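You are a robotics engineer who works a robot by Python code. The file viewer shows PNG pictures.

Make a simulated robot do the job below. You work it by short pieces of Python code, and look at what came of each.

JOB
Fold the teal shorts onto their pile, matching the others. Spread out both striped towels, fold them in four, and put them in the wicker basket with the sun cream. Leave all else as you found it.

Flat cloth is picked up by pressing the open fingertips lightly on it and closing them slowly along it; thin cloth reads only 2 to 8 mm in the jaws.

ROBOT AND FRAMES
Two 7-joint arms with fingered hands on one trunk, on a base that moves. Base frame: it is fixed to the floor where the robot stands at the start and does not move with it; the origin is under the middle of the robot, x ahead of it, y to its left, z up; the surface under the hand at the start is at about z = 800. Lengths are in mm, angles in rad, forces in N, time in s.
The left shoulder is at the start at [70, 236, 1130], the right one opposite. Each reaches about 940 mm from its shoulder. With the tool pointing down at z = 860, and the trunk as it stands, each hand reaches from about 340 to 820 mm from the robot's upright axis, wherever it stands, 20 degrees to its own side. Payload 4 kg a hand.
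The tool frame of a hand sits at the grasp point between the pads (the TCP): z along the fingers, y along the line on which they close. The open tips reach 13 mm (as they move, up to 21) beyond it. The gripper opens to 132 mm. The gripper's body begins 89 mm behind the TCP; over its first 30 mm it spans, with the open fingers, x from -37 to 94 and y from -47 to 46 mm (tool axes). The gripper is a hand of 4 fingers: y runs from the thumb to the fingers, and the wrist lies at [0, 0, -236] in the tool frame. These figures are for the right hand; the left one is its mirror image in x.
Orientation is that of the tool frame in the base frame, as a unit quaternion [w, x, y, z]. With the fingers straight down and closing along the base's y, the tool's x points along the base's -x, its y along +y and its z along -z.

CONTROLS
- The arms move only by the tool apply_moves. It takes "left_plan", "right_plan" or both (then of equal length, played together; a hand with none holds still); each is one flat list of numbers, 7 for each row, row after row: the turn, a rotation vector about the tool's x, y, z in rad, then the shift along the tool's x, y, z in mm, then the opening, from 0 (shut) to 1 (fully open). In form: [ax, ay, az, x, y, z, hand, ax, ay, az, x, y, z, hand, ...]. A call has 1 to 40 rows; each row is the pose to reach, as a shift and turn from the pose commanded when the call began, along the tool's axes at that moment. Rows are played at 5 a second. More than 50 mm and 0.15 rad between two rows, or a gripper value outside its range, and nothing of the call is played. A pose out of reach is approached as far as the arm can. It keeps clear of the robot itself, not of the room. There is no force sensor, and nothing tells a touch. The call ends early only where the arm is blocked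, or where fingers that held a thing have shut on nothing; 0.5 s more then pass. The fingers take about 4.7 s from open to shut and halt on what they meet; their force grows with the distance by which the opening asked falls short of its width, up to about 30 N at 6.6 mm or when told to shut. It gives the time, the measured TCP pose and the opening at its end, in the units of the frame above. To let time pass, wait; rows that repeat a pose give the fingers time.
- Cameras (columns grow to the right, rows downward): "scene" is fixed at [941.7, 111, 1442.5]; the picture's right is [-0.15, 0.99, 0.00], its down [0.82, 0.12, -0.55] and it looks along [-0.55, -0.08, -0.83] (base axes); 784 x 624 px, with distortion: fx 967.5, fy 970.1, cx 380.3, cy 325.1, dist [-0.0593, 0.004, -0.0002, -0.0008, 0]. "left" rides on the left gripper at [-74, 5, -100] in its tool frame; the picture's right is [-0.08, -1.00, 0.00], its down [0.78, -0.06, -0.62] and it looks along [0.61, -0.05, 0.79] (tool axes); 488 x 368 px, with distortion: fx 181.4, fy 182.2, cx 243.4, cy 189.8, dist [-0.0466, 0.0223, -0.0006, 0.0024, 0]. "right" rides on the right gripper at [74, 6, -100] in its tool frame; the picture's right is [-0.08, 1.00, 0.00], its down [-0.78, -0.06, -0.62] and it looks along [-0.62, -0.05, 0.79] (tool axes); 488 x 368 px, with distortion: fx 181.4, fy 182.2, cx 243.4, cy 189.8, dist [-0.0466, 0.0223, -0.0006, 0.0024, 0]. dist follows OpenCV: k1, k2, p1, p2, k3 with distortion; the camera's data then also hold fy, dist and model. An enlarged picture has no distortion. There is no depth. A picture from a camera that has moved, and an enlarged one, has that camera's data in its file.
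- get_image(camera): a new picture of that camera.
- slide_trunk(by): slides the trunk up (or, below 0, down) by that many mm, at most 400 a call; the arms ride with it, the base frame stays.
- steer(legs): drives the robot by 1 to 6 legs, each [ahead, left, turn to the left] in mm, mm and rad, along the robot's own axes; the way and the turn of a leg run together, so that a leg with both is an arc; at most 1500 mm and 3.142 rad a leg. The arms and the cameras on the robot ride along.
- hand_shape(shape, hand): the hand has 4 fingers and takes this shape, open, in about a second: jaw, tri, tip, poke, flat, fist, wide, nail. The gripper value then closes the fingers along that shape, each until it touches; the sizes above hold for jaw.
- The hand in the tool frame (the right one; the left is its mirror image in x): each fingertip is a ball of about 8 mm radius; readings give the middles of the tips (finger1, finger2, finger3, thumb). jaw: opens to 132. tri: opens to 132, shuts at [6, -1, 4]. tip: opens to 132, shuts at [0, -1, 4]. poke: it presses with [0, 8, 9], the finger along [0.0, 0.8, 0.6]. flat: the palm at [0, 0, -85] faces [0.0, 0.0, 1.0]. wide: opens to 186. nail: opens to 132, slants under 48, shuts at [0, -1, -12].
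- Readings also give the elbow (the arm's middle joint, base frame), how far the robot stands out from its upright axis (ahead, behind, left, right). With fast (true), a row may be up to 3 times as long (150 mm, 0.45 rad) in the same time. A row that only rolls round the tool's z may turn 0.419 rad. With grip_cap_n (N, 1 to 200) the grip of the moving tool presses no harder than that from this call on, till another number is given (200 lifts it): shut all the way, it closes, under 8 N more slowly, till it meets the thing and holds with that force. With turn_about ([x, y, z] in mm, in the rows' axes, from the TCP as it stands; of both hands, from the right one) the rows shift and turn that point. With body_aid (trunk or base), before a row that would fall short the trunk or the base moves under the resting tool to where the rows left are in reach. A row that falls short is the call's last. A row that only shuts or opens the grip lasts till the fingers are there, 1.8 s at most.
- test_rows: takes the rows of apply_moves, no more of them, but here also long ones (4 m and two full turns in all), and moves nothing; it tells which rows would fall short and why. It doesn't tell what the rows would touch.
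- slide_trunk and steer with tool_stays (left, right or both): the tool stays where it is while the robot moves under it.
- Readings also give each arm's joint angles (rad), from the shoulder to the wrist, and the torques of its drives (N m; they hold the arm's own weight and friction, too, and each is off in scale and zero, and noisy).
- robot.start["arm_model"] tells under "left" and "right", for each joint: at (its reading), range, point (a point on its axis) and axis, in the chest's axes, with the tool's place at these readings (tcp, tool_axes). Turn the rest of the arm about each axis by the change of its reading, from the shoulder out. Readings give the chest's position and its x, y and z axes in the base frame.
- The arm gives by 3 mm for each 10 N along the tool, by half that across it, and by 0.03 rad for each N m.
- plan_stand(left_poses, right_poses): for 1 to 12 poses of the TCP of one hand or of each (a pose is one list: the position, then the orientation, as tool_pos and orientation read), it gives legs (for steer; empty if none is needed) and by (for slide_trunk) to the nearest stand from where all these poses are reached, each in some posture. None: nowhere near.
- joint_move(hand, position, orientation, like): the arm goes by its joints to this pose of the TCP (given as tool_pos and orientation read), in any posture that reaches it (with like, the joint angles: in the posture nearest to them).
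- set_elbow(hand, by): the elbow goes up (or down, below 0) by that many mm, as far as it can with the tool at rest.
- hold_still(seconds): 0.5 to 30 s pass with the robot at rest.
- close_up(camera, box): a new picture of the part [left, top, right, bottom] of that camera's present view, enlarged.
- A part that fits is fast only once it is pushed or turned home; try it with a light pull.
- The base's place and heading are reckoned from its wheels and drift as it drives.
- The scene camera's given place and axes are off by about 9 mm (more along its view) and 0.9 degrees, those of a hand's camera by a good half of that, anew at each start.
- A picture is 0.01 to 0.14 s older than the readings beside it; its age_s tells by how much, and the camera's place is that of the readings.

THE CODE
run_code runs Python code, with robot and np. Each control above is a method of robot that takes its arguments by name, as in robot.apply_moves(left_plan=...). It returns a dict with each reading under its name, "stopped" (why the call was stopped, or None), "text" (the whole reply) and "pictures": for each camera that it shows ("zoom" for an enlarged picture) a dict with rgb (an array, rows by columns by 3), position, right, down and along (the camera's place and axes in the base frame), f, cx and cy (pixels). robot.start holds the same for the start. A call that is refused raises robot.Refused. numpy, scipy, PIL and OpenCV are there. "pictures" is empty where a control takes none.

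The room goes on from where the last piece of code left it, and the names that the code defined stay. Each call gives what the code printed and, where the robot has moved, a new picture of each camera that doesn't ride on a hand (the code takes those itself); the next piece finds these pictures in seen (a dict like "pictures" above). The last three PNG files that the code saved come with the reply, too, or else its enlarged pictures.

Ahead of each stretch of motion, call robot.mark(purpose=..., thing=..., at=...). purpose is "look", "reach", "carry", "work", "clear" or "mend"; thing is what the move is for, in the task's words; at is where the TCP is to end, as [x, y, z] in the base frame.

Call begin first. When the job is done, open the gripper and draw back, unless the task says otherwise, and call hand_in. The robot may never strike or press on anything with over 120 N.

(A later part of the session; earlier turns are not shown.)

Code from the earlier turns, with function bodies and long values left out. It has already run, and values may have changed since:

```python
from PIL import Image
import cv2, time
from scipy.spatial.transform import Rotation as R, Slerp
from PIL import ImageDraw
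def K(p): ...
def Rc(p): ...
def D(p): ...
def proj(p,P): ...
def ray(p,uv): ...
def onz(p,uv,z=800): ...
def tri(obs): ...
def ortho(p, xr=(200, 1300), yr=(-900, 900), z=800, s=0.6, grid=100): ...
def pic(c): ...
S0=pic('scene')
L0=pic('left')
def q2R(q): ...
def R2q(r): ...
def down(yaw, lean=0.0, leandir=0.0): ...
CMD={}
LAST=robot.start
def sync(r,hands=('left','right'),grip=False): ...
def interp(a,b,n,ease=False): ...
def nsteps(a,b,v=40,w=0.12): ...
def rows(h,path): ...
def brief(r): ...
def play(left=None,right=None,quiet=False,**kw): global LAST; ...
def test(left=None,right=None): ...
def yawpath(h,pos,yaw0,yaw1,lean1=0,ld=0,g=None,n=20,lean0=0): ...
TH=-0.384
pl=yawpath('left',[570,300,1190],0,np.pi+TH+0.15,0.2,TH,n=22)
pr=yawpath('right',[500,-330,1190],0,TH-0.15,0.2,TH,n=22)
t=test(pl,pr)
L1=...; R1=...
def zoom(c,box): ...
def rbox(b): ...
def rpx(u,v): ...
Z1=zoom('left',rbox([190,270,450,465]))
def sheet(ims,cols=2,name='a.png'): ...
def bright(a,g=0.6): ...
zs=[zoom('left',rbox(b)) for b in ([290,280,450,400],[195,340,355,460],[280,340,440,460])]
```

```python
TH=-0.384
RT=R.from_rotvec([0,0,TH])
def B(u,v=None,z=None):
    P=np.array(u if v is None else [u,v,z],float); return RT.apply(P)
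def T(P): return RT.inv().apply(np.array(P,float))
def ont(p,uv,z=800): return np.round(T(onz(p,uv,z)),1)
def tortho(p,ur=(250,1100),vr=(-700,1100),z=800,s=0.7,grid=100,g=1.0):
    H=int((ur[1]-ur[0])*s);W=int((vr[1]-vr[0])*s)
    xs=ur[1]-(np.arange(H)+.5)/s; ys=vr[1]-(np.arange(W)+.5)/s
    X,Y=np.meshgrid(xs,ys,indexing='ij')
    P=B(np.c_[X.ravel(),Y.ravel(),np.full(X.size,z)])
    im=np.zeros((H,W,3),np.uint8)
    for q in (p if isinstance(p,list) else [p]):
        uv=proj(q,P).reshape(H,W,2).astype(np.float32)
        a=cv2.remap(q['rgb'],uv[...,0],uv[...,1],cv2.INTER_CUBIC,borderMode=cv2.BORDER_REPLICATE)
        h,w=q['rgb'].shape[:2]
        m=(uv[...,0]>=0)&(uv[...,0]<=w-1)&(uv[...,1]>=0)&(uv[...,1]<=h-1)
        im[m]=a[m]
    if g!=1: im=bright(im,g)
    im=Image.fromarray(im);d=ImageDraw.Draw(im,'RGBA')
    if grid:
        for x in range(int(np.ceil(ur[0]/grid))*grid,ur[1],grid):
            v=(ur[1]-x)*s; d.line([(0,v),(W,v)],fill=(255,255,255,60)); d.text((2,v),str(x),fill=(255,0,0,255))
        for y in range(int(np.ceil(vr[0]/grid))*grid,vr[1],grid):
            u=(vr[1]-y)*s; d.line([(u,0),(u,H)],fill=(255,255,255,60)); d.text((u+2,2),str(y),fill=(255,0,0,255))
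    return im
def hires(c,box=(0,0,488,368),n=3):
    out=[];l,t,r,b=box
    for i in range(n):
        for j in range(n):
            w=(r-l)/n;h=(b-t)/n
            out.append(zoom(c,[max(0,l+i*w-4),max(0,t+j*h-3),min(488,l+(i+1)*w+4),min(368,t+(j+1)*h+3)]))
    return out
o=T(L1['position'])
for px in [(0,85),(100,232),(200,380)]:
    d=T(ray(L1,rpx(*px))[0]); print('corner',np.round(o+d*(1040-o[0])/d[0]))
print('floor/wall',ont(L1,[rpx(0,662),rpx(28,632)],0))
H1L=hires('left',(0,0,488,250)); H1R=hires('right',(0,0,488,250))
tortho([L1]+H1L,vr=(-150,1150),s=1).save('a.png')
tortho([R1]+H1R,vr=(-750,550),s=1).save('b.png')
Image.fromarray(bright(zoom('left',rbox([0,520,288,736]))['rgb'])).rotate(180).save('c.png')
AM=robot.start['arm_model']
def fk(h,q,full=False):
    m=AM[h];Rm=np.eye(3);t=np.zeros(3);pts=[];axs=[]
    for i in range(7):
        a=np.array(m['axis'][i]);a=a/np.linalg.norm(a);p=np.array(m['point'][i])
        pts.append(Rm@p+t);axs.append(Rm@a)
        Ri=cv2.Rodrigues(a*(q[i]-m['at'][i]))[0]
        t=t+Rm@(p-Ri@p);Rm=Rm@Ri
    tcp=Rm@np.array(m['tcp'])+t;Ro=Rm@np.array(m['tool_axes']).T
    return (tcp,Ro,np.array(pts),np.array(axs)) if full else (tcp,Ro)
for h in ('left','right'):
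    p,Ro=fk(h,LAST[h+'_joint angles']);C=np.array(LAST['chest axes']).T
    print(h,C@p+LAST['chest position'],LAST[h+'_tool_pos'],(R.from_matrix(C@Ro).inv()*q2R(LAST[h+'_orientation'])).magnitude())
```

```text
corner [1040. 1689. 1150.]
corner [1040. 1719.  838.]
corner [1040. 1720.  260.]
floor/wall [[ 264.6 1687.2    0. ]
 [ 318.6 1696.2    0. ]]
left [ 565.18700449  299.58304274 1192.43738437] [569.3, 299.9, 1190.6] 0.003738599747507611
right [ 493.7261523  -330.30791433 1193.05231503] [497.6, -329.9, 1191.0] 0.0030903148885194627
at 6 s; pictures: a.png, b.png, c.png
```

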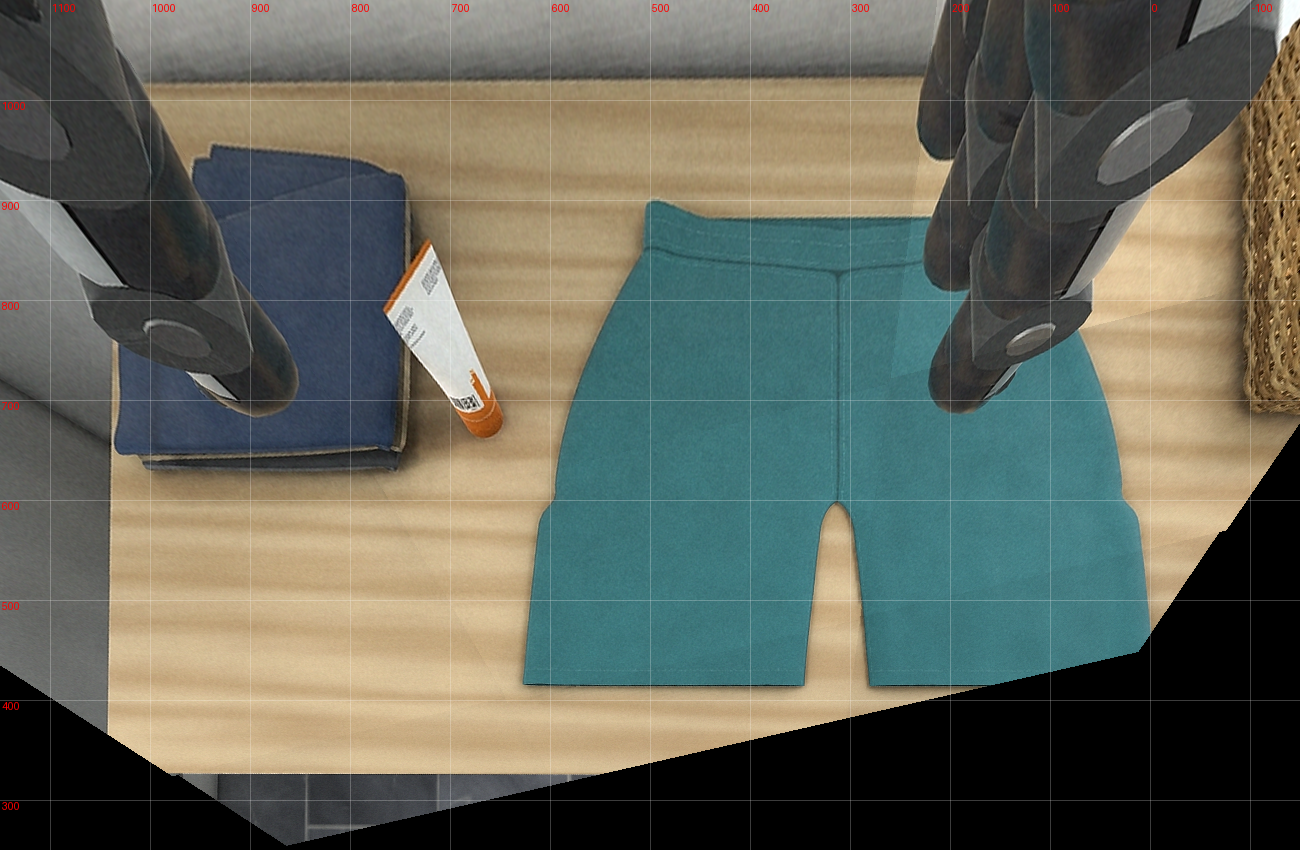

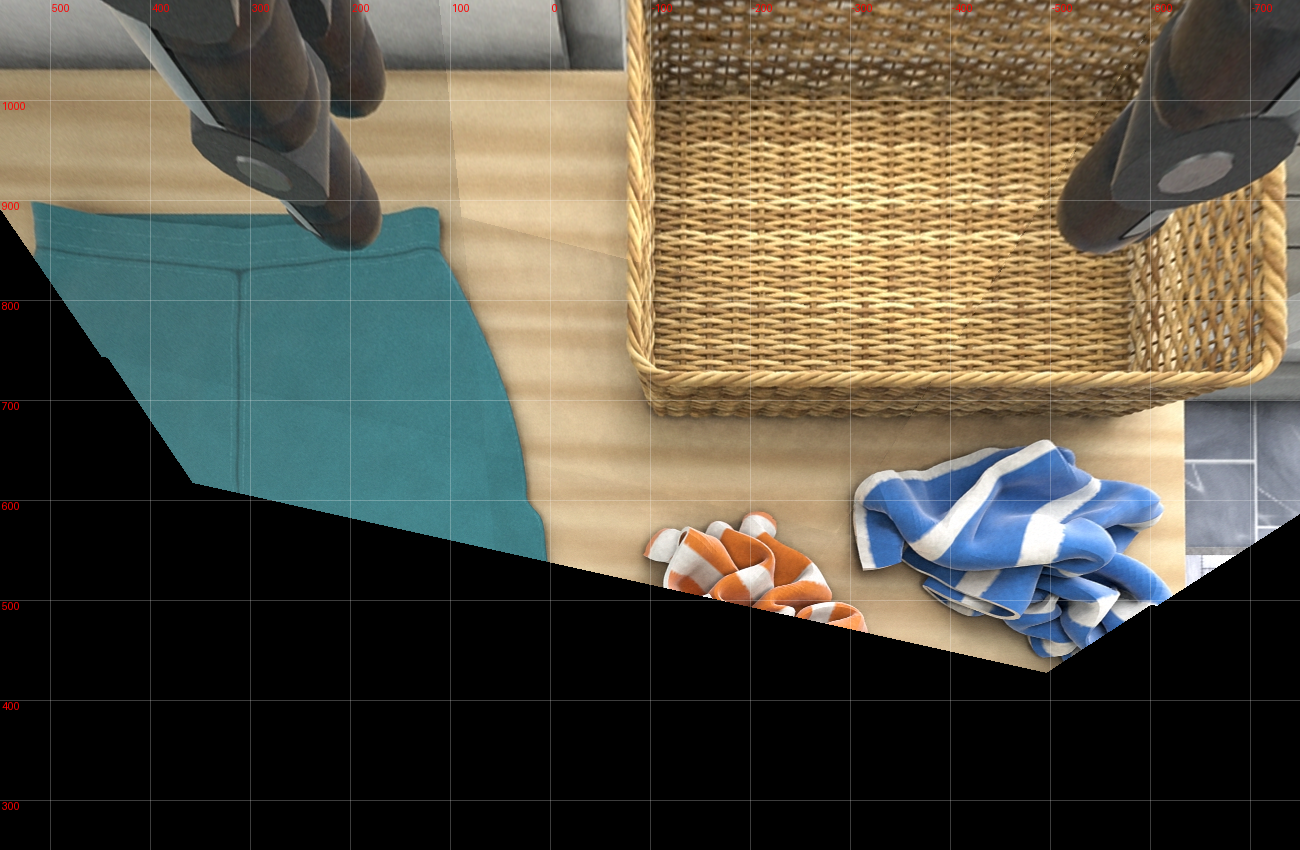

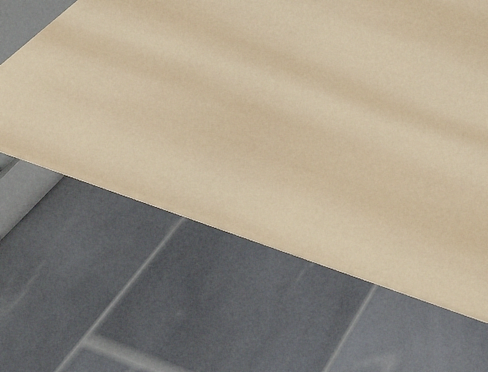

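```python
print('white leg',ont(L0,[(165/2,160/2),(5/2,695/2),(160/2,490/2),(30/2,440/2),(110/2,495/2),(50/2,570/2)],0))
print('base',ont(L0,[(448/2,275/2),(448/2,350/2),(475/2,255/2),(625/2,335/2),(620/2,370/2),(480/2,390/2)],200))
print('base S',ont(S0,[(547,270),(545,238),(468,172)],200),onz(S0,[(547,270),(545,238),(468,172)],200))
tortho(L0,ur=(-1500,600),vr=(-1000,2000),z=0,s=0.4,grid=200,g=0.8).save('a.png')
Image.fromarray(bright(L0['rgb'],0.7)).resize((1464,1104),Image.LANCZOS).save('b.png')
```

```text
white leg [[  -76.9  1061.5     0. ]
 [-6786.8  2815.6     0. ]
 [-1728.4  1163.7     0. ]
 [-1544.4  1638.1     0. ]
 [-1892.8  1396.3     0. ]
 [-3033.5  1838.1     0. ]]
base [[  47.4  304.2  200. ]
 [-157.7  216.7  200. ]
 [ 122.3  266.   200. ]
 [ 109.3 -204.1  200. ]
 [   6.9 -271.2  200. ]
 [-250.2   69.4  200. ]]
base S [[-105.1  216.8  200. ]
 [-163.   186.4  200. ]
 [-227.5   10.4  200. ]] [[ -16.18364584  240.397544    200.        ]
 [ -81.27732429  233.86698452  200.        ]
 [-207.07261581   94.83357571  200.        ]]
at 6 s; pictures: a.png, b.png
```

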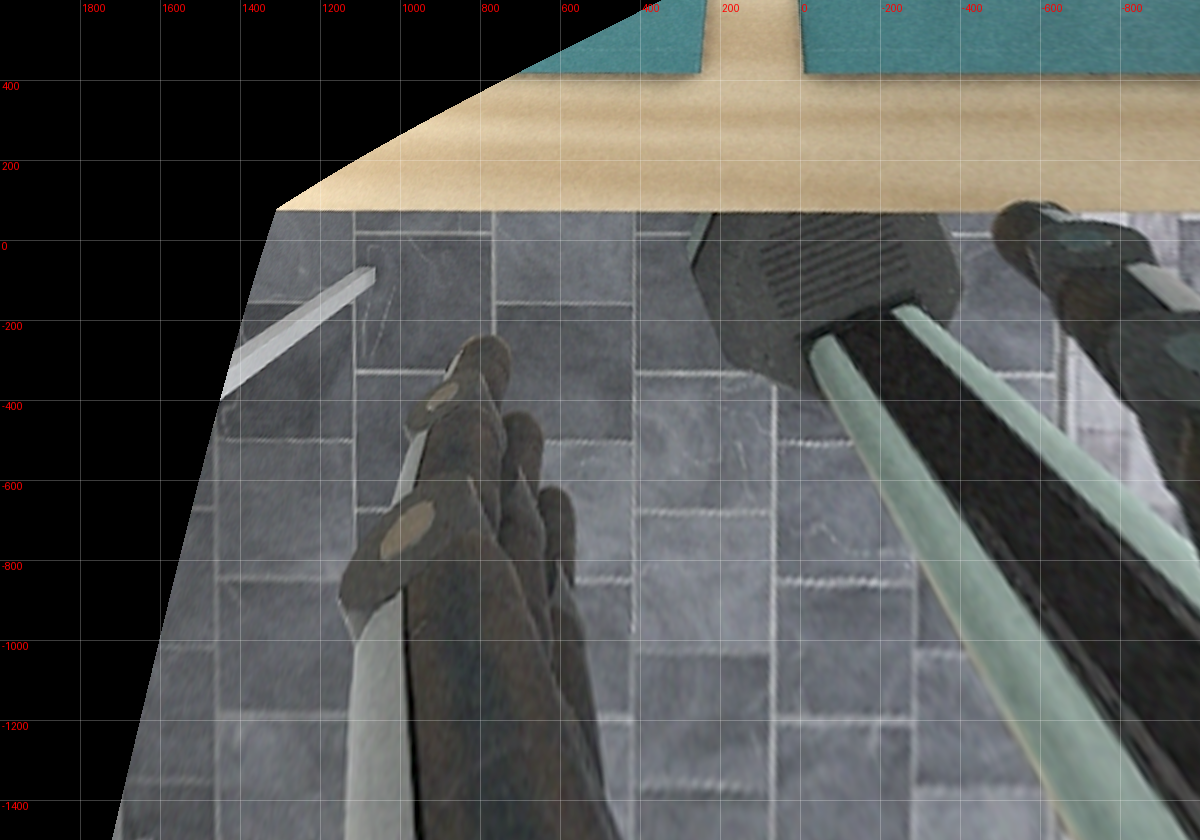

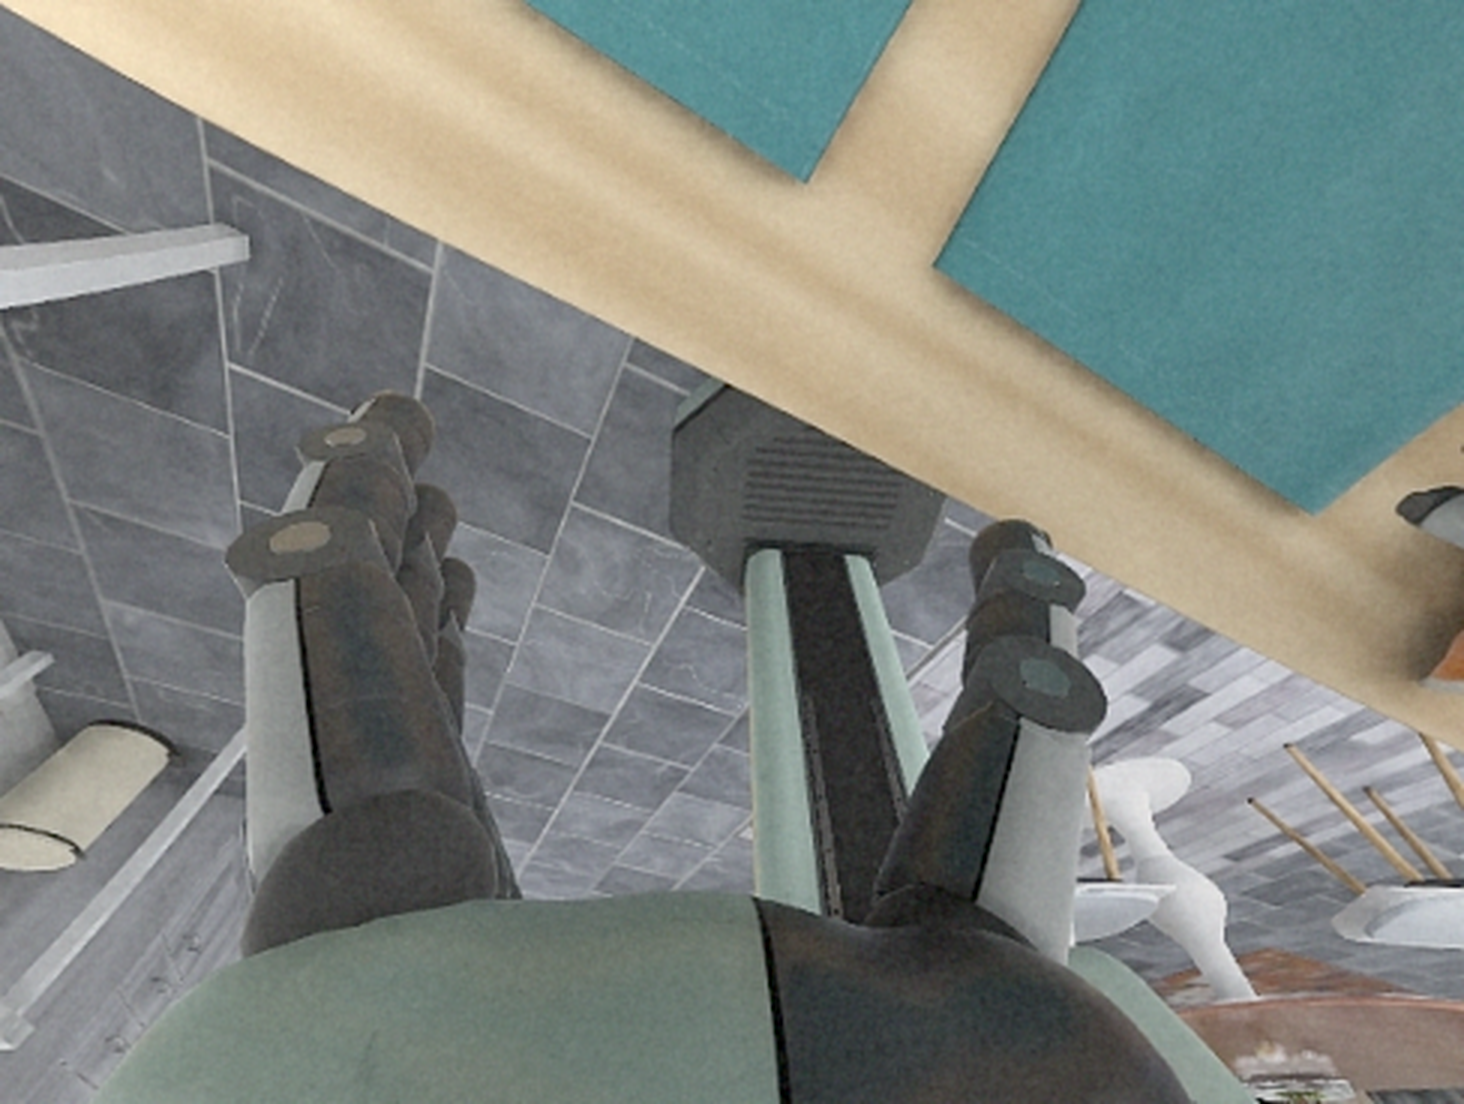

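```python
def tdown(yaw,lean=0,ld=0): return down(yaw+TH,lean,ld+TH)
def P7(u,v,z,r): return [float(x) for x in B(u,v,z)]+R2q(r)
def basepose(r=None):
    r=r or LAST; x,y,h=r['robot x, y, heading']; t=T([x,y,0]); return np.array([t[0],t[1],h-TH])
def stand(l=None,r=None):
    a={}
    if l: a['left_poses']=l
    if r: a['right_poses']=r
    o=robot.plan_stand(**a); print(o['text'])
    return o
o=stand(l=[P7(870,130,812,tdown(np.pi/2)),P7(870,490,812,tdown(np.pi/2))],r=[P7(440,20,812,tdown(np.pi/2)),P7(440,600,812,tdown(np.pi/2))])
print(o.keys())
o=stand(l=[P7(980,300,812,tdown(np.pi/2))],r=[P7(980,100,812,tdown(np.pi/2))])
o=stand(l=[P7(900,1000,840,tdown(np.pi/2))],r=[P7(650,1000,840,tdown(np.pi/2))])
print(basepose())
```

```text
legs: None
by: None
dict_keys(['stopped', 'text', 'legs', 'by', 'pictures'])
legs: [[375.0, 0.0, 0.0], [0.0, 0.0, -0.262]]
by: -100.0
legs: [[525.0, 525.0, 0.0]]
by: 0.0
[-3.00065577 -2.18313192  0.386     ]
at 6 s; pictures: scene
```

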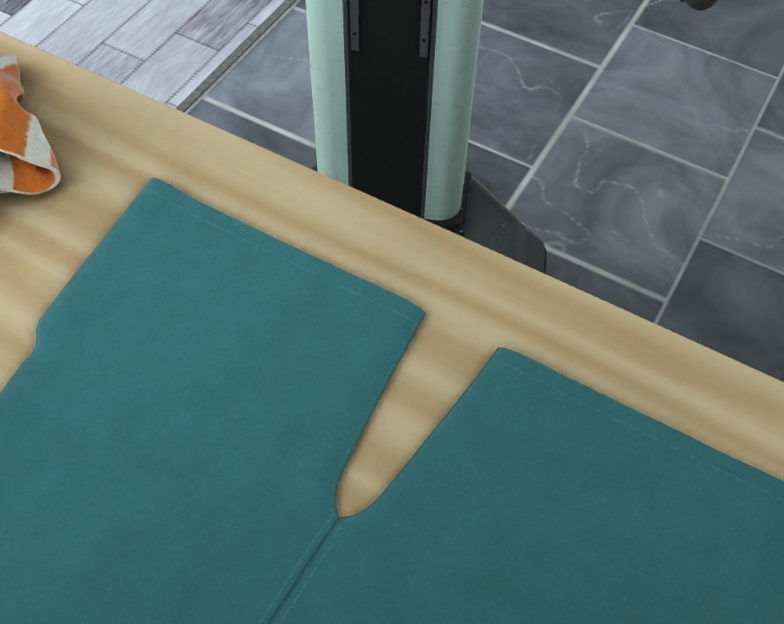

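```python
def W(u,v,z,yaw,g=1,lean=0,ld=0): return (B(u,v,z),tdown(yaw,lean,ld),g)
def virt(path,base,dz=0):
    # the poses as they'd stand to the robot if its base were at 'base' (table u,v,heading) and the trunk dz higher
    x,y,h=LAST['robot x, y, heading']; o=B(base[0],base[1],0); Rr=R.from_rotvec([0,0,h-(base[2]+TH)])
    return [(Rr.apply(np.array(p[0])-o)+np.array([x,y,-dz]),Rr*p[1],p[2]) for p in path]
def vtest(l,r):
    a={}
    n=max(len(l or []),len(r or []))
    for h,p in (('left',l),('right',r)):
        if p: a[h+'_plan']=rows(h,list(p)+[p[-1]]*(n-len(p)))
    t=robot.test_rows(**a)['text']
    return '\n'.join(x for x in t.split('\n') if 'fingertips' not in x)
H=np.pi/2
for b1 in [(170,-190,0.9),(150,-170,0.8),(130,-130,0.8),(190,-210,0.9)]:
    b2=(b1[0],b1[1]+300,b1[2])
    l=virt([W(440,15,950,H),W(440,15,812,H),W(440,160,1000,H)],b1)+virt([W(440,560,900,H,lean=.3,ld=-H),W(440,610,835,H,lean=.5,ld=-H),W(440,660,850,H,lean=.5,ld=-H)],b2)
    r=virt([W(865,130,950,H),W(865,130,812,H),W(865,160,880,H)],b1)+virt([W(865,475,860,H,lean=.3,ld=-H+.5),W(865,490,835,H,lean=.5,ld=-H+.5),W(865,530,850,H,lean=.5,ld=-H+.8)],b2)
    print(b1,vtest(l,r))
```

```text
(170, -190, 0.9) right hand would fall short: row 4, 5, 6 (row 4: joint 3 at its end (1 is at the shoulder); short by 17.0 mm and 0.209 rad; another posture of the arm reaches the last pose; with body_aid the robot looks for a place from which the rows are in reach)
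(150, -170, 0.8) right hand would fall short: row 1, 3, 4, 5, 6 (row 1: joint 3, 5 at its end (1 is at the shoulder); short by 7.0 mm and 0.035 rad; no clear posture reaches the last pose from here; it does with the base 100.0 mm ahead and 0.0 to the left; it does with the tool turned by [0.367, -0.332, 0.175] rad about the base axes; with body_aid the robot looks for a place from which the rows are in reach)
(130, -130, 0.8) right hand would fall short: row 4, 5, 6 (row 4: joint 3 at its end (1 is at the shoulder); short by 24.0 mm and 0.297 rad; another posture of the arm reaches the last pose; with body_aid the robot looks for a place from which the rows are in reach)
(190, -210, 0.9) right hand would fall short: row 4, 5, 6 (row 4: joint 3 at its end (1 is at the shoulder); short by 17.0 mm and 0.209 rad; another posture of the arm reaches the last pose; with body_aid the robot looks for a place from which the rows are in reach)
at 6 s; pictures: scene
```

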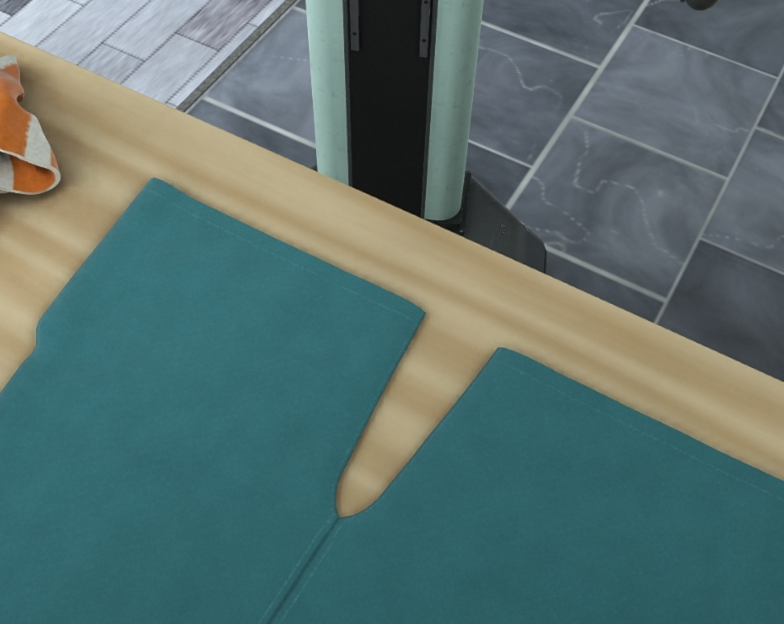

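```python
t0=time.time()
def short(s):
    return 'OK' if 'every row' in s else ' | '.join(x.split(';')[0][:110]+(';'+x.split(';')[1] if ';' in x else '') for x in s.split('\n'))
for b1,dv,dz,ln in [((170,-190,0.9),300,0,0),((170,-190,0.9),300,100,0),((170,-190,0.9),300,100,.4),((170,-190,0.9),400,100,.4),((170,-190,1.1),400,100,.4),((200,-190,1.0),400,150,.4),((200,-190,1.0),500,150,.5),((200,-190,1.0),500,50,.5)]:
    b2=(b1[0],b1[1]+dv,b1[2])
    l=virt([W(440,15,950,H),W(440,15,812,H),W(440,160,1000,H)],b1,dz)+virt([W(440,560,900,H,lean=ln*.6,ld=-H),W(440,610,835,H,lean=ln,ld=-H),W(440,660,850,H,lean=ln,ld=-H)],b2,dz)
    r=virt([W(865,130,950,H),W(865,130,812,H),W(865,160,880,H)],b1,dz)+virt([W(865,475,860,H,lean=ln*.6,ld=-H+.5),W(865,490,835,H,lean=ln,ld=-H+.5),W(865,530,850,H,lean=ln,ld=-H+.8)],b2,dz)
    print(b1,dv,dz,ln,short(vtest(l,r)))
print(time.time()-t0)
```

```text
(170, -190, 0.9) 300 0 0 right hand would fall short: row 6 (row 6: joint 3 at its end (1 is at the shoulder); short by 43.0 mm and 0.0 rad
(170, -190, 0.9) 300 100 0 right hand would fall short: row 5, 6 (row 5: joint 3 at its end (1 is at the shoulder); short by 7.0 mm and 0.0 rad
(170, -190, 0.9) 300 100 0.4 right hand would fall short: row 4, 5, 6 (row 4: joint 3 at its end (1 is at the shoulder); short by 14.0 mm and 0.14 rad
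(170, -190, 0.9) 400 100 0.4 OK
(170, -190, 1.1) 400 100 0.4 left hand would fall short: row 1 (row 1: the arm would meet the robot's body; short by 11.0 mm and 0.035 rad
(200, -190, 1.0) 400 150 0.4 OK
(200, -190, 1.0) 500 150 0.5 OK
(200, -190, 1.0) 500 50 0.5 OK
1.7207918167114258
at 6 s; pictures: scene
```

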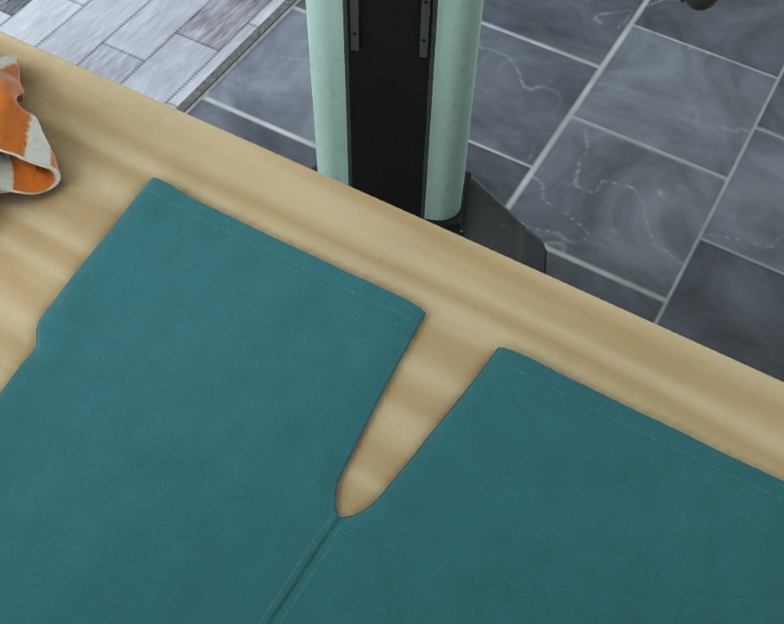

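```python
def leg(a,b):
    d=np.array(b[:2],float)-a[:2]; th=b[2]-a[2]; an=-(a[2]+th/2)
    v=np.array([d[0]*np.cos(an)-d[1]*np.sin(an),d[0]*np.sin(an)+d[1]*np.cos(an)])/np.sinc(th/2/np.pi)
    return [float(v[0]),float(v[1]),float(th)]
def drive(*targets,**kw):
    global LAST
    a=basepose(); legs=[]
    for b in targets: legs.append(leg(np.array(a,float),b)); a=b
    r=robot.steer(legs=legs,**kw); LAST=r; sync(r)
    head=r['text'].split('time:')[0].strip()
    if head: print('>>',head)
    print('base',np.round(basepose(),3),'stopped',r['stopped']); return r
def trunk(by,**kw):
    global LAST
    r=robot.slide_trunk(by=by,**kw); LAST=r; sync(r); print('chest',r['chest position'],r['stopped']); return r
def where():
    for h in ('left','right'):
        print(h,np.round(T(LAST[h+'_tool_pos']),1),'w',LAST[h+'_width'],'z axis',np.round(T(q2R(LAST[h+'_orientation']).apply([0,0,1])),2),'y axis',np.round(T(q2R(LAST[h+'_orientation']).apply([0,1,0])),2))
def view(p,sc=2,g=0.8): return Image.fromarray(bright(p['rgb'],g)).rotate(180).resize((488*sc,368*sc),Image.LANCZOS)
t0=time.time()
robot.mark(purpose='reach',thing='teal shorts',at=list(B(440,15,812)))
drive((0,-190,0.9)); where(); print(time.time()-t0)
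L2=pic('left');R2=pic('right')
view(L2).save('a.png');view(R2).save('b.png')
```

```text
base [   0.785 -187.458    0.898] stopped None
left [ 123.8  443.5 1191.4] w 131.9 z axis [ 0.17  0.1  -0.98] y axis [ 0.61 -0.79  0.03]
right [ 570.6   -6.  1191.3] w 131.9 z axis [ 0.17  0.1  -0.98] y axis [-0.36  0.93  0.03]
1.9928250312805176
at 8 s; pictures: scene, a.png, b.png
```

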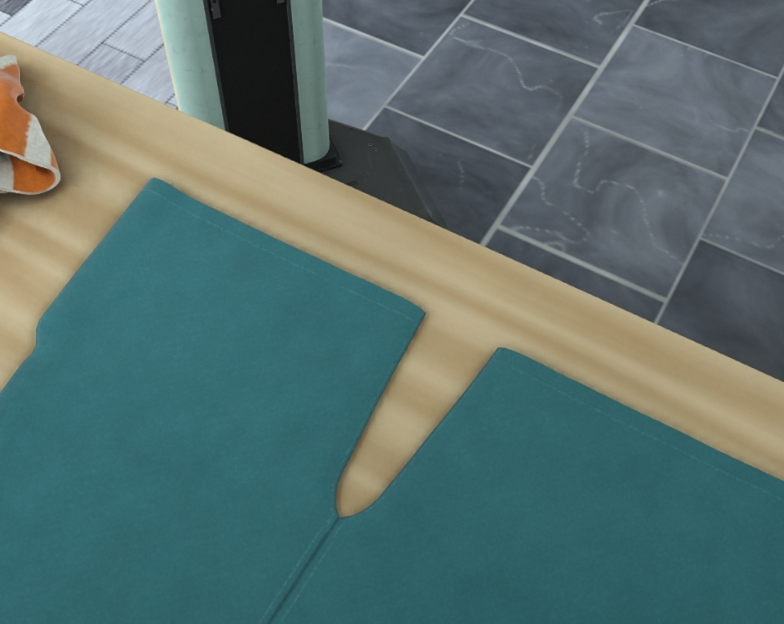

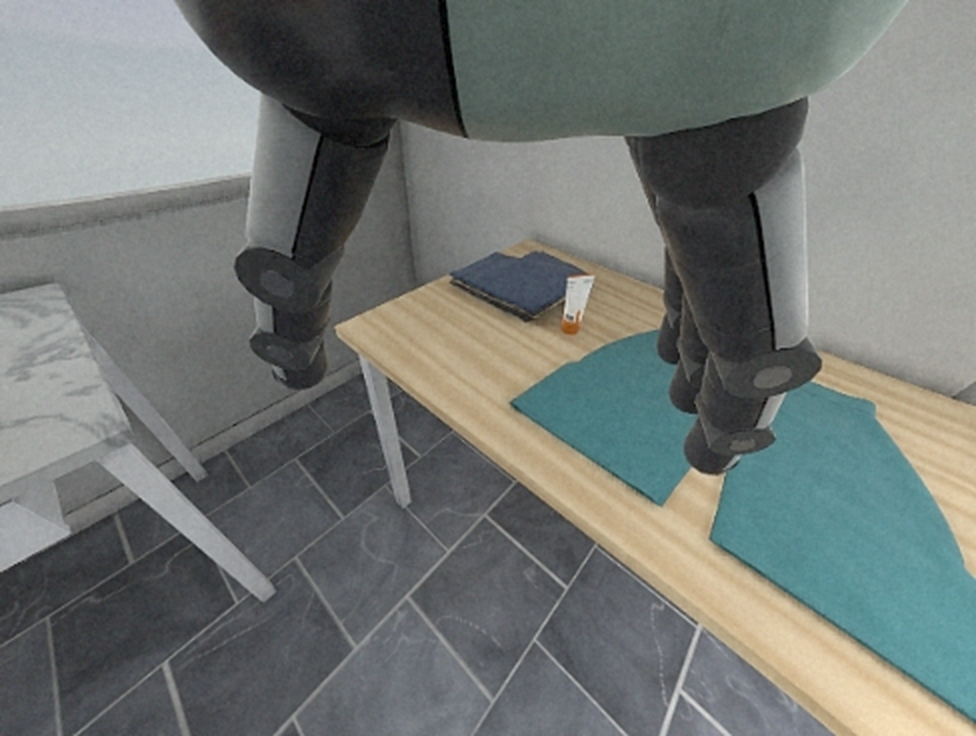

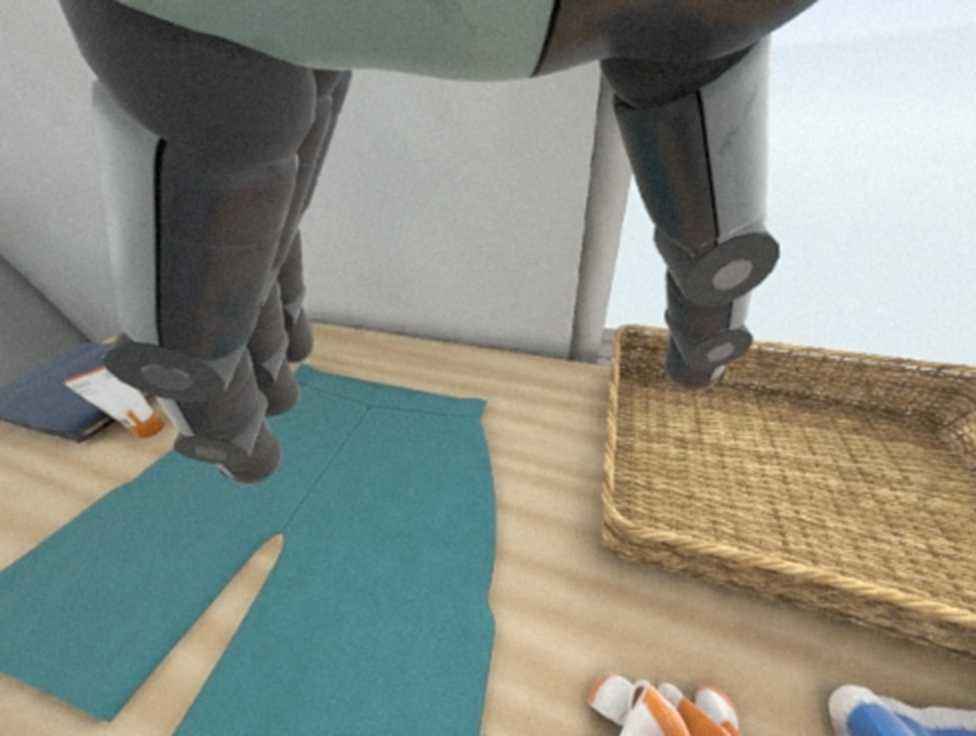

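```python
print('legs',ont(L2,[rpx(404,505),rpx(265,600),rpx(198,478)],0))
Z2=zoom('left',rbox([440,225,610,350]))
Image.fromarray(bright(Z2['rgb'])).rotate(180).resize((1220,int(1220*Z2['rgb'].shape[0]/488)),Image.LANCZOS).save('a.png')
tortho([L2,Z2],ur=(550,1000),vr=(600,1100),z=828,s=2,grid=50,g=.6).save('b.png')
H2L=hires('left',(0,0,290,250),n=3); H2R=hires('right',(0,0,488,220),n=3)
sheet([tortho([L2]+H2L,ur=(300,1050),vr=(-150,750),s=.85),tortho([R2]+H2R,ur=(300,1050),vr=(-150,750),s=.85)],name='c.png')
```

```text
legs [[ 358.4  992.4    0. ]
 [-110.4 1057.1    0. ]
 [-108.2 1634.2    0. ]]
at 8 s; pictures: a.png, b.png, c.png
```

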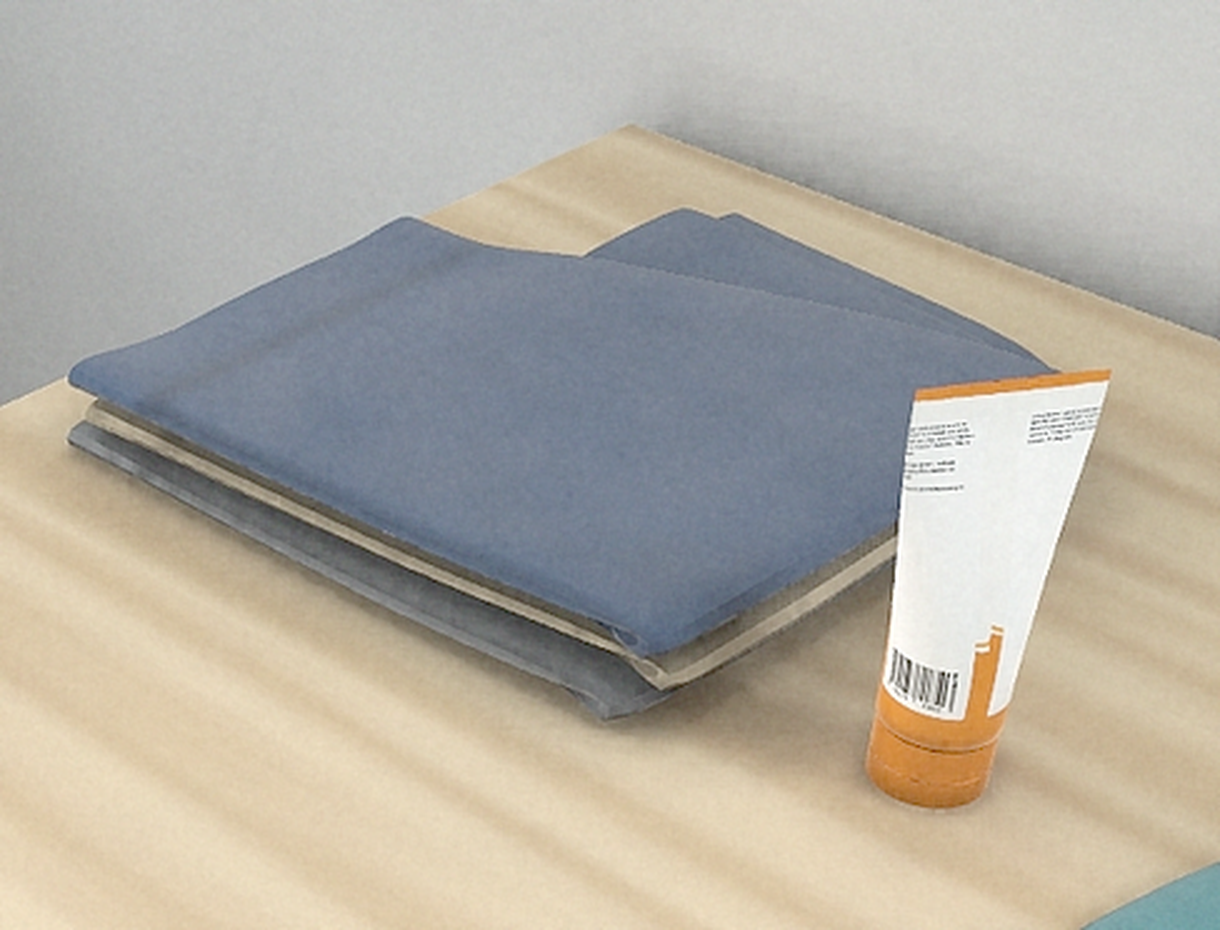

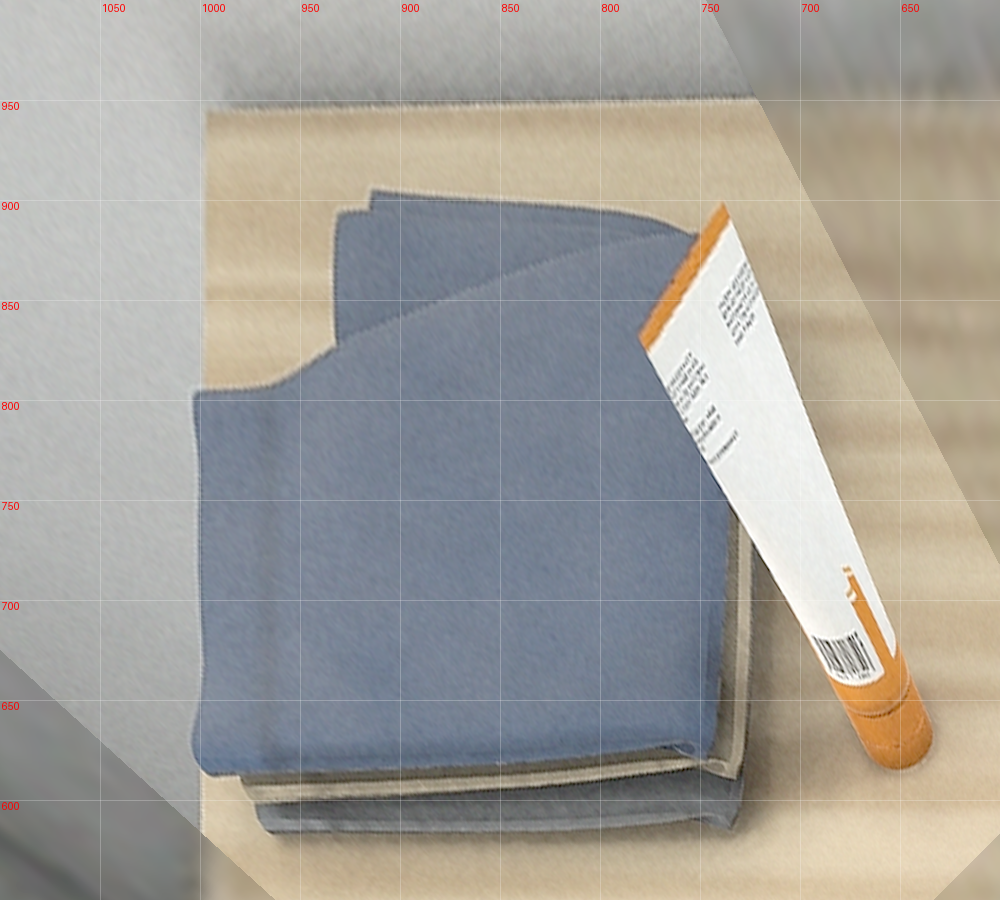

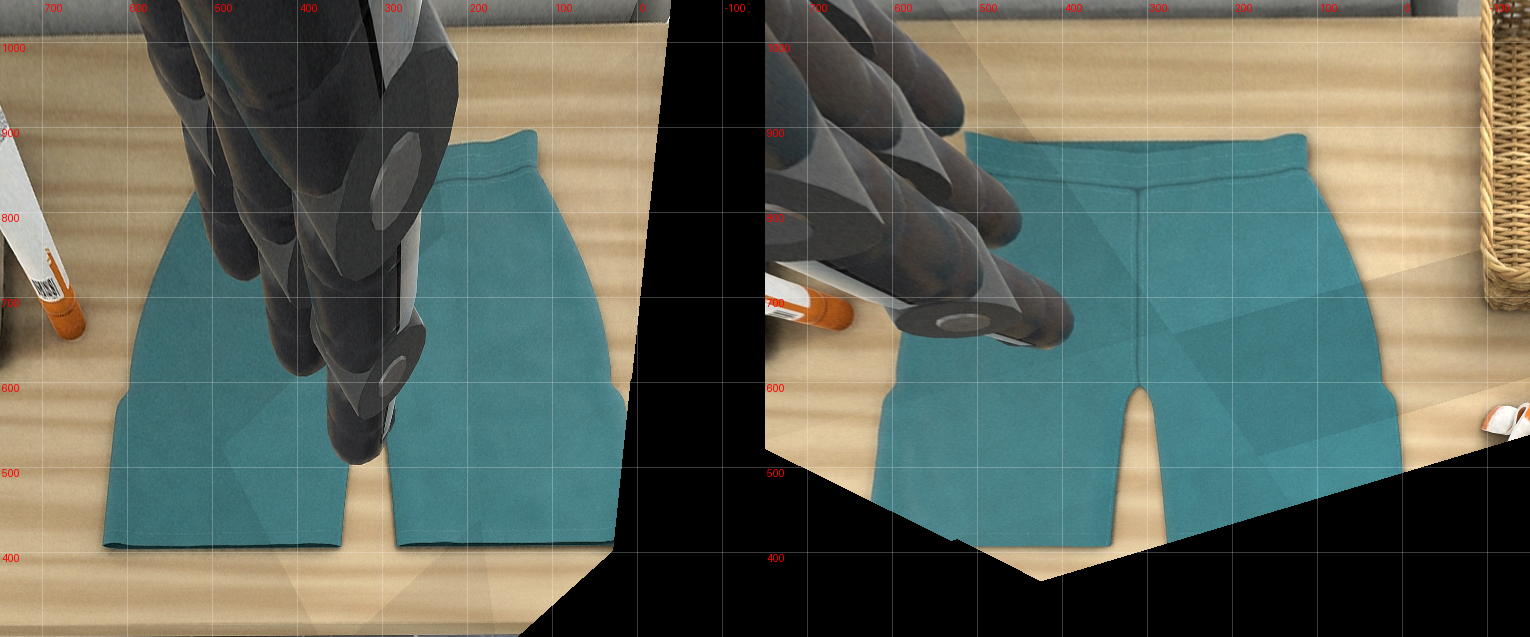

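```python
for b1,dv,b3,dz,ln in [((170,190,0.9),300,(120,-240,0.9),100,.5),((170,190,0.9),320,(170,-130,0.9),100,.4),((190,130,0.95),320,(190,-190,0.95),100,.4),((190,130,0.95),320,(190,-190,0.95),50,.4),((190,130,0.95),320,(190,-190,0.95),0,.4),((200,110,1.0),320,(200,-210,1.0),100,.5)]:
    b2=(b1[0],b1[1]-dv,b1[2])
    l=virt([W(440,610,950,H),W(440,610,812,H),W(440,470,1000,H)],b1,dz)+virt([W(440,100,950,H),W(440,15,835,H,lean=ln,ld=H),W(440,-30,850,H,lean=ln,ld=H)],b3,dz)
    r=virt([W(865,495,950,H),W(865,495,812,H),W(865,470,880,H)],b1,dz)+virt([W(865,150,870,H),W(865,130,835,H,lean=ln,ld=H),W(865,90,850,H,lean=ln,ld=H)],b3,dz)
    print(b1,dv,b3,dz,ln,short(vtest(l,r)))
```

```text
(170, 190, 0.9) 300 (120, -240, 0.9) 100 0.5 left hand would fall short: row 5, 6 (row 5: the arm would meet the robot's body; short by 44.0 mm and 0.175 rad | right hand would fall short: row 4, 5 (row 4: joint 3 at its end (1 is at the shoulder); short by 53.0 mm and 0.0 rad
(170, 190, 0.9) 320 (170, -130, 0.9) 100 0.4 left hand would fall short: row 5, 6 (row 5: the arm would meet the robot's body; short by 70.0 mm and 0.209 rad
(190, 130, 0.95) 320 (190, -190, 0.95) 100 0.4 left hand would fall short: row 5, 6 (row 5: the arm would meet the robot's body; short by 34.0 mm and 0.105 rad
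(190, 130, 0.95) 320 (190, -190, 0.95) 50 0.4 left hand would fall short: row 5, 6 (row 5: the arm would meet the robot's body; short by 34.0 mm and 0.105 rad
(190, 130, 0.95) 320 (190, -190, 0.95) 0 0.4 left hand would fall short: row 5, 6 (row 5: the arm would meet the robot's body; short by 34.0 mm and 0.105 rad
(200, 110, 1.0) 320 (200, -210, 1.0) 100 0.5 left hand would fall short: row 5, 6 (row 5: the arm would meet the robot's body; short by 46.0 mm and 0.192 rad
at 8 s; pictures: scene
```

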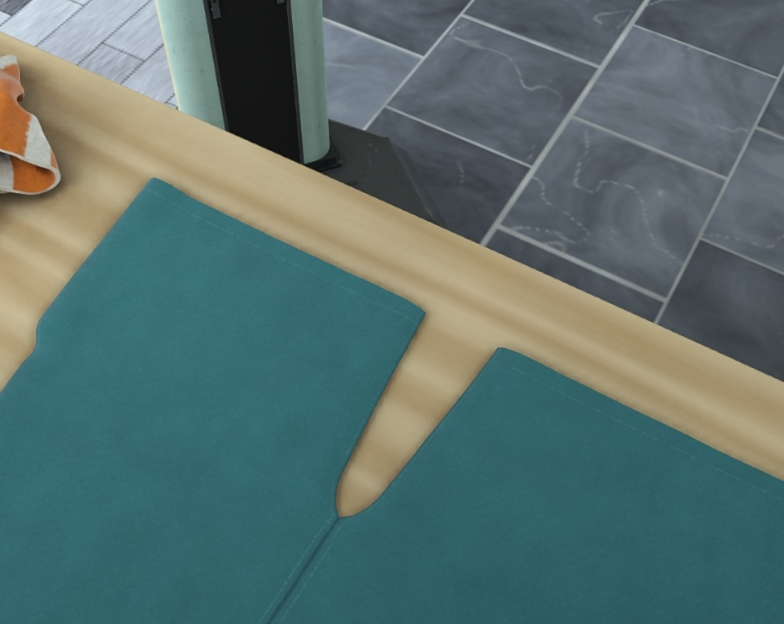

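```python
for b1,b3,dz,ln,ld in [((180,160,0.9),(180,-280,0.9),50,.5,H),((190,130,0.95),(190,-190,0.95),50,.5,H+.6),((170,150,0.9),(170,-170,0.9),50,.5,H+.7),((170,130,0.95),(170,-190,0.95),0,.5,H+.6),((170,110,0.95),(170,-210,0.95),0,.45,H+.4),((180,110,0.95),(180,-210,0.95),0,.45,H+.4),((180,110,0.95),(180,-210,0.95),60,.45,H+.4)]:
    l=virt([W(440,610,950,H),W(440,610,812,H),W(440,470,1000,H)],b1,dz)+virt([W(440,100,950,H),W(440,15,835,H,lean=ln,ld=ld),W(440,-30,850,H,lean=ln,ld=ld)],b3,dz)
    r=virt([W(865,495,900,H),W(865,495,812,H),W(865,470,880,H,lean=ln,ld=H)],b1,dz)+virt([W(865,150,870,H,lean=ln,ld=H),W(865,130,835,H,lean=ln,ld=H),W(865,90,850,H,lean=ln,ld=H)],b3,dz)
    print(b1,b3,dz,ln,round(ld,2),short(vtest(l,r)))
```

```text
(180, 160, 0.9) (180, -280, 0.9) 50 0.5 1.57 left hand would fall short: row 6 (row 6: the arm would meet the robot's body; short by 34.0 mm and 0.0 rad
(190, 130, 0.95) (190, -190, 0.95) 50 0.5 2.17 left hand would fall short: row 5, 6 (row 5: the arm would meet the robot's body; short by 57.0 mm and 0.227 rad
(170, 150, 0.9) (170, -170, 0.9) 50 0.5 2.27 left hand would fall short: row 5, 6 (row 5: the arm would meet the robot's body; short by 56.0 mm and 0.227 rad
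(170, 130, 0.95) (170, -190, 0.95) 0 0.5 2.17 left hand would fall short: row 5, 6 (row 5: the arm would meet the robot's body; short by 66.0 mm and 0.279 rad
(170, 110, 0.95) (170, -210, 0.95) 0 0.45 1.97 left hand would fall short: row 5, 6 (row 5: the arm would meet the robot's body; short by 48.0 mm and 0.175 rad | right hand would fall short: row 1, 2 (row 1: joint 3 at its end (1 is at the shoulder); short by 12.0 mm and 0.035 rad
(180, 110, 0.95) (180, -210, 0.95) 0 0.45 1.97 left hand would fall short: row 5, 6 (row 5: the arm would meet the robot's body; short by 45.0 mm and 0.175 rad
(180, 110, 0.95) (180, -210, 0.95) 60 0.45 1.97 left hand would fall short: row 5, 6 (row 5: the arm would meet the robot's body; short by 36.0 mm and 0.105 rad
at 8 s; pictures: scene
```

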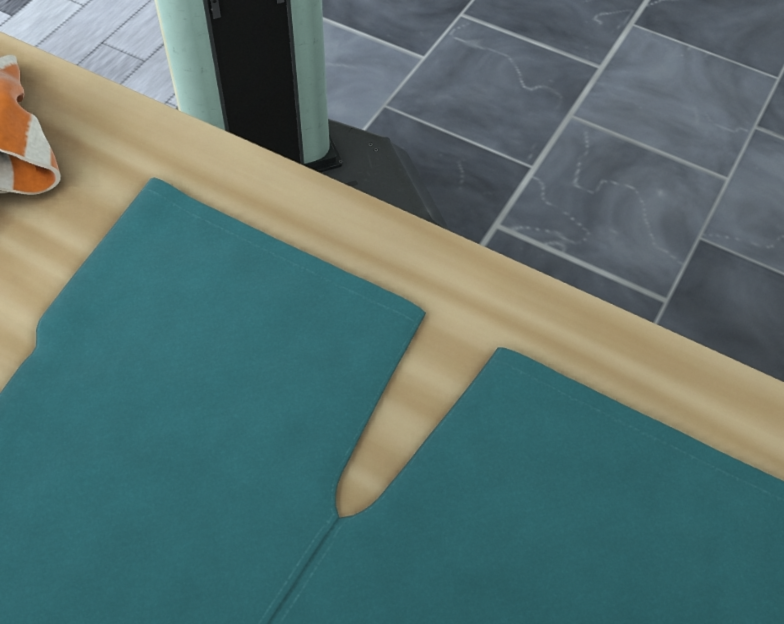

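```python
for U0,V0,V3,ps,dz,ln in [(150,190,-290,0.8,50,.45),(150,190,-290,0.85,0,.45),(165,160,-290,0.85,50,.45),(165,160,-290,0.9,50,.45),(165,160,-290,0.9,0,.45),(165,160,-290,0.9,100,.45)]:
    b1=(U0,V0,ps);b3=(U0,V3,ps)
    l=virt([W(440,610,950,H),W(440,610,812,H),W(440,470,980,H)],b1,dz)+virt([W(440,180,980,H),W(440,15,835,H,lean=ln,ld=H),W(440,-15,850,H,lean=ln,ld=H)],b3,dz)
    r=virt([W(865,495,900,H),W(865,495,812,H),W(865,455,900,H,lean=ln,ld=H)],b1,dz)+virt([W(865,165,900,H,lean=ln,ld=H),W(865,130,835,H,lean=ln,ld=H),W(865,90,850,H,lean=ln,ld=H)],b3,dz)
    print(b1,b3,dz,ln,short(vtest(l,r)))
```

```text
(150, 190, 0.8) (150, -290, 0.8) 50 0.45 OK
(150, 190, 0.85) (150, -290, 0.85) 0 0.45 OK
(165, 160, 0.85) (165, -290, 0.85) 50 0.45 OK
(165, 160, 0.9) (165, -290, 0.9) 50 0.45 OK
(165, 160, 0.9) (165, -290, 0.9) 0 0.45 OK
(165, 160, 0.9) (165, -290, 0.9) 100 0.45 OK
at 8 s; pictures: scene
```

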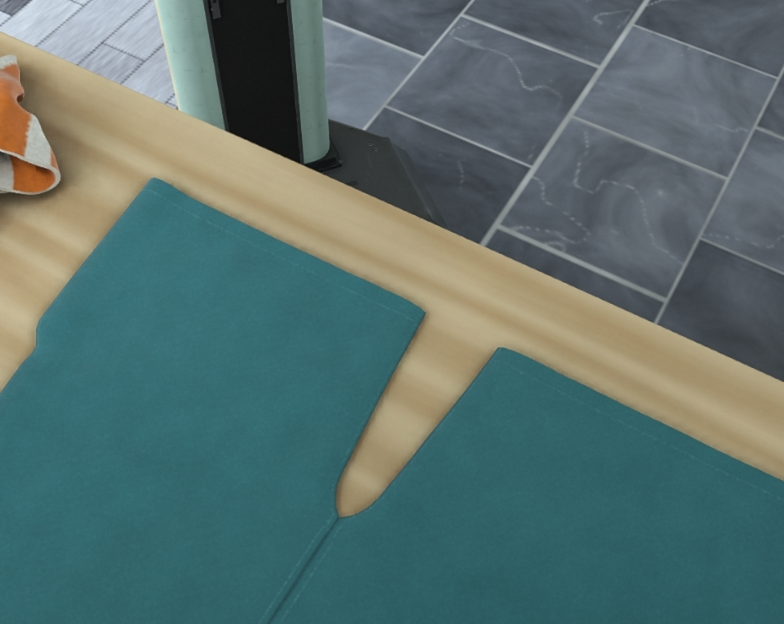

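```python
def go(h,*wps,v=40,w=0.12,start=None):
    a=start or CMD[h]; out=[]
    for b in wps:
        out+=interp(a,b,nsteps(a,b,v,w)); a=b
    return out
def both(l,r,v=40,w=0.12,sl=None,sr=None,nmin=1):
    # lists of matching waypoints
    a=sl or CMD['left'];c=sr or CMD['right'];L=[];Rr=[]
    for b,d in zip(l,r):
        n=max(nsteps(a,b,v,w),nsteps(c,d,v,w),nmin)
        L+=interp(a,b,n);Rr+=interp(c,d,n);a=b;c=d
    return L,Rr
def ok(l=None,r=None):
    n=max(len(l or []),len(r or []))
    idx=np.unique(np.round(np.linspace(0,n-1,min(n,40))).astype(int))
    f=lambda p:[ (list(p)+[p[-1]]*n)[i] for i in idx] if p else None
    s=vtest(f(l),f(r))
    if 'every row' not in s: print(s)
    return 'every row' in s
robot.mark(purpose='reach',thing='teal shorts',at=list(B(440,610,812)))
drive((165,160,0.88)); where()
L3=pic('left');R3=pic('right')
l,r=both([W(440,608,885,H,0.42)],[W(862,490,885,H,0.42)],nmin=17)
if ok(l,r):
    play(l,r); where()
    print(LAST['left_fingertips'],LAST['right_fingertips'])
L4=pic('left');R4=pic('right')
sheet([view(L4,1),view(R4,1),view(L3,1),view(R3,1)],name='a.png')
sheet([tortho(L4,ur=(330,560),vr=(480,720),z=803,s=3,grid=20),tortho(R4,ur=(750,980),vr=(380,620),z=803,s=3,grid=20)],name='b.png')
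```

```text
base [168.492 156.629   0.884] stopped None
left [ 298.4  789.8 1189.7] w 131.9 z axis [ 0.17  0.09 -0.98] y axis [ 0.6  -0.8   0.03]
right [ 739.2  334.  1190.2] w 131.9 z axis [ 0.17  0.1  -0.98] y axis [-0.35  0.94  0.03]
t 16.1 stopped None base [215.0, 82.2, 0.5] chest z 1129.4
  left [635.7, 398.8, 885.0] err [-0.  -0.1  0. ] rot 0.003 w 55.8 j [ 2.23  0.22 -2.27  1.8  -0.92  0.51 -0.93] elb [ 388.  508. 1325.]
  right [982.7, 131.1, 886.0] err [-0.1 -0.3  1. ] rot 0.006 w 54.9 j [ 1.95  0.32 -2.46  0.85 -1.2   0.76 -0.18] elb [ 714.  -15. 1232.]
left [440.  607.9 885. ] w 55.8 z axis [-0. -0. -1.] y axis [-1. -0.  0.]
right [862.  489.7 886. ] w 54.9 z axis [ 0.  0. -1.] y axis [-1. -0. -0.]
[[-22.7, 35.2, 4.9], [0.0, 34.9, 5.5], [23.4, 34.7, 4.9], [-0.1, -38.7, 3.2]] [[23.5, 35.0, 5.2], [0.1, 35.6, 5.1], [-23.2, 36.3, 5.5], [0.5, -36.4, 4.0]]
at 16 s; pictures: scene, a.png, b.png
```

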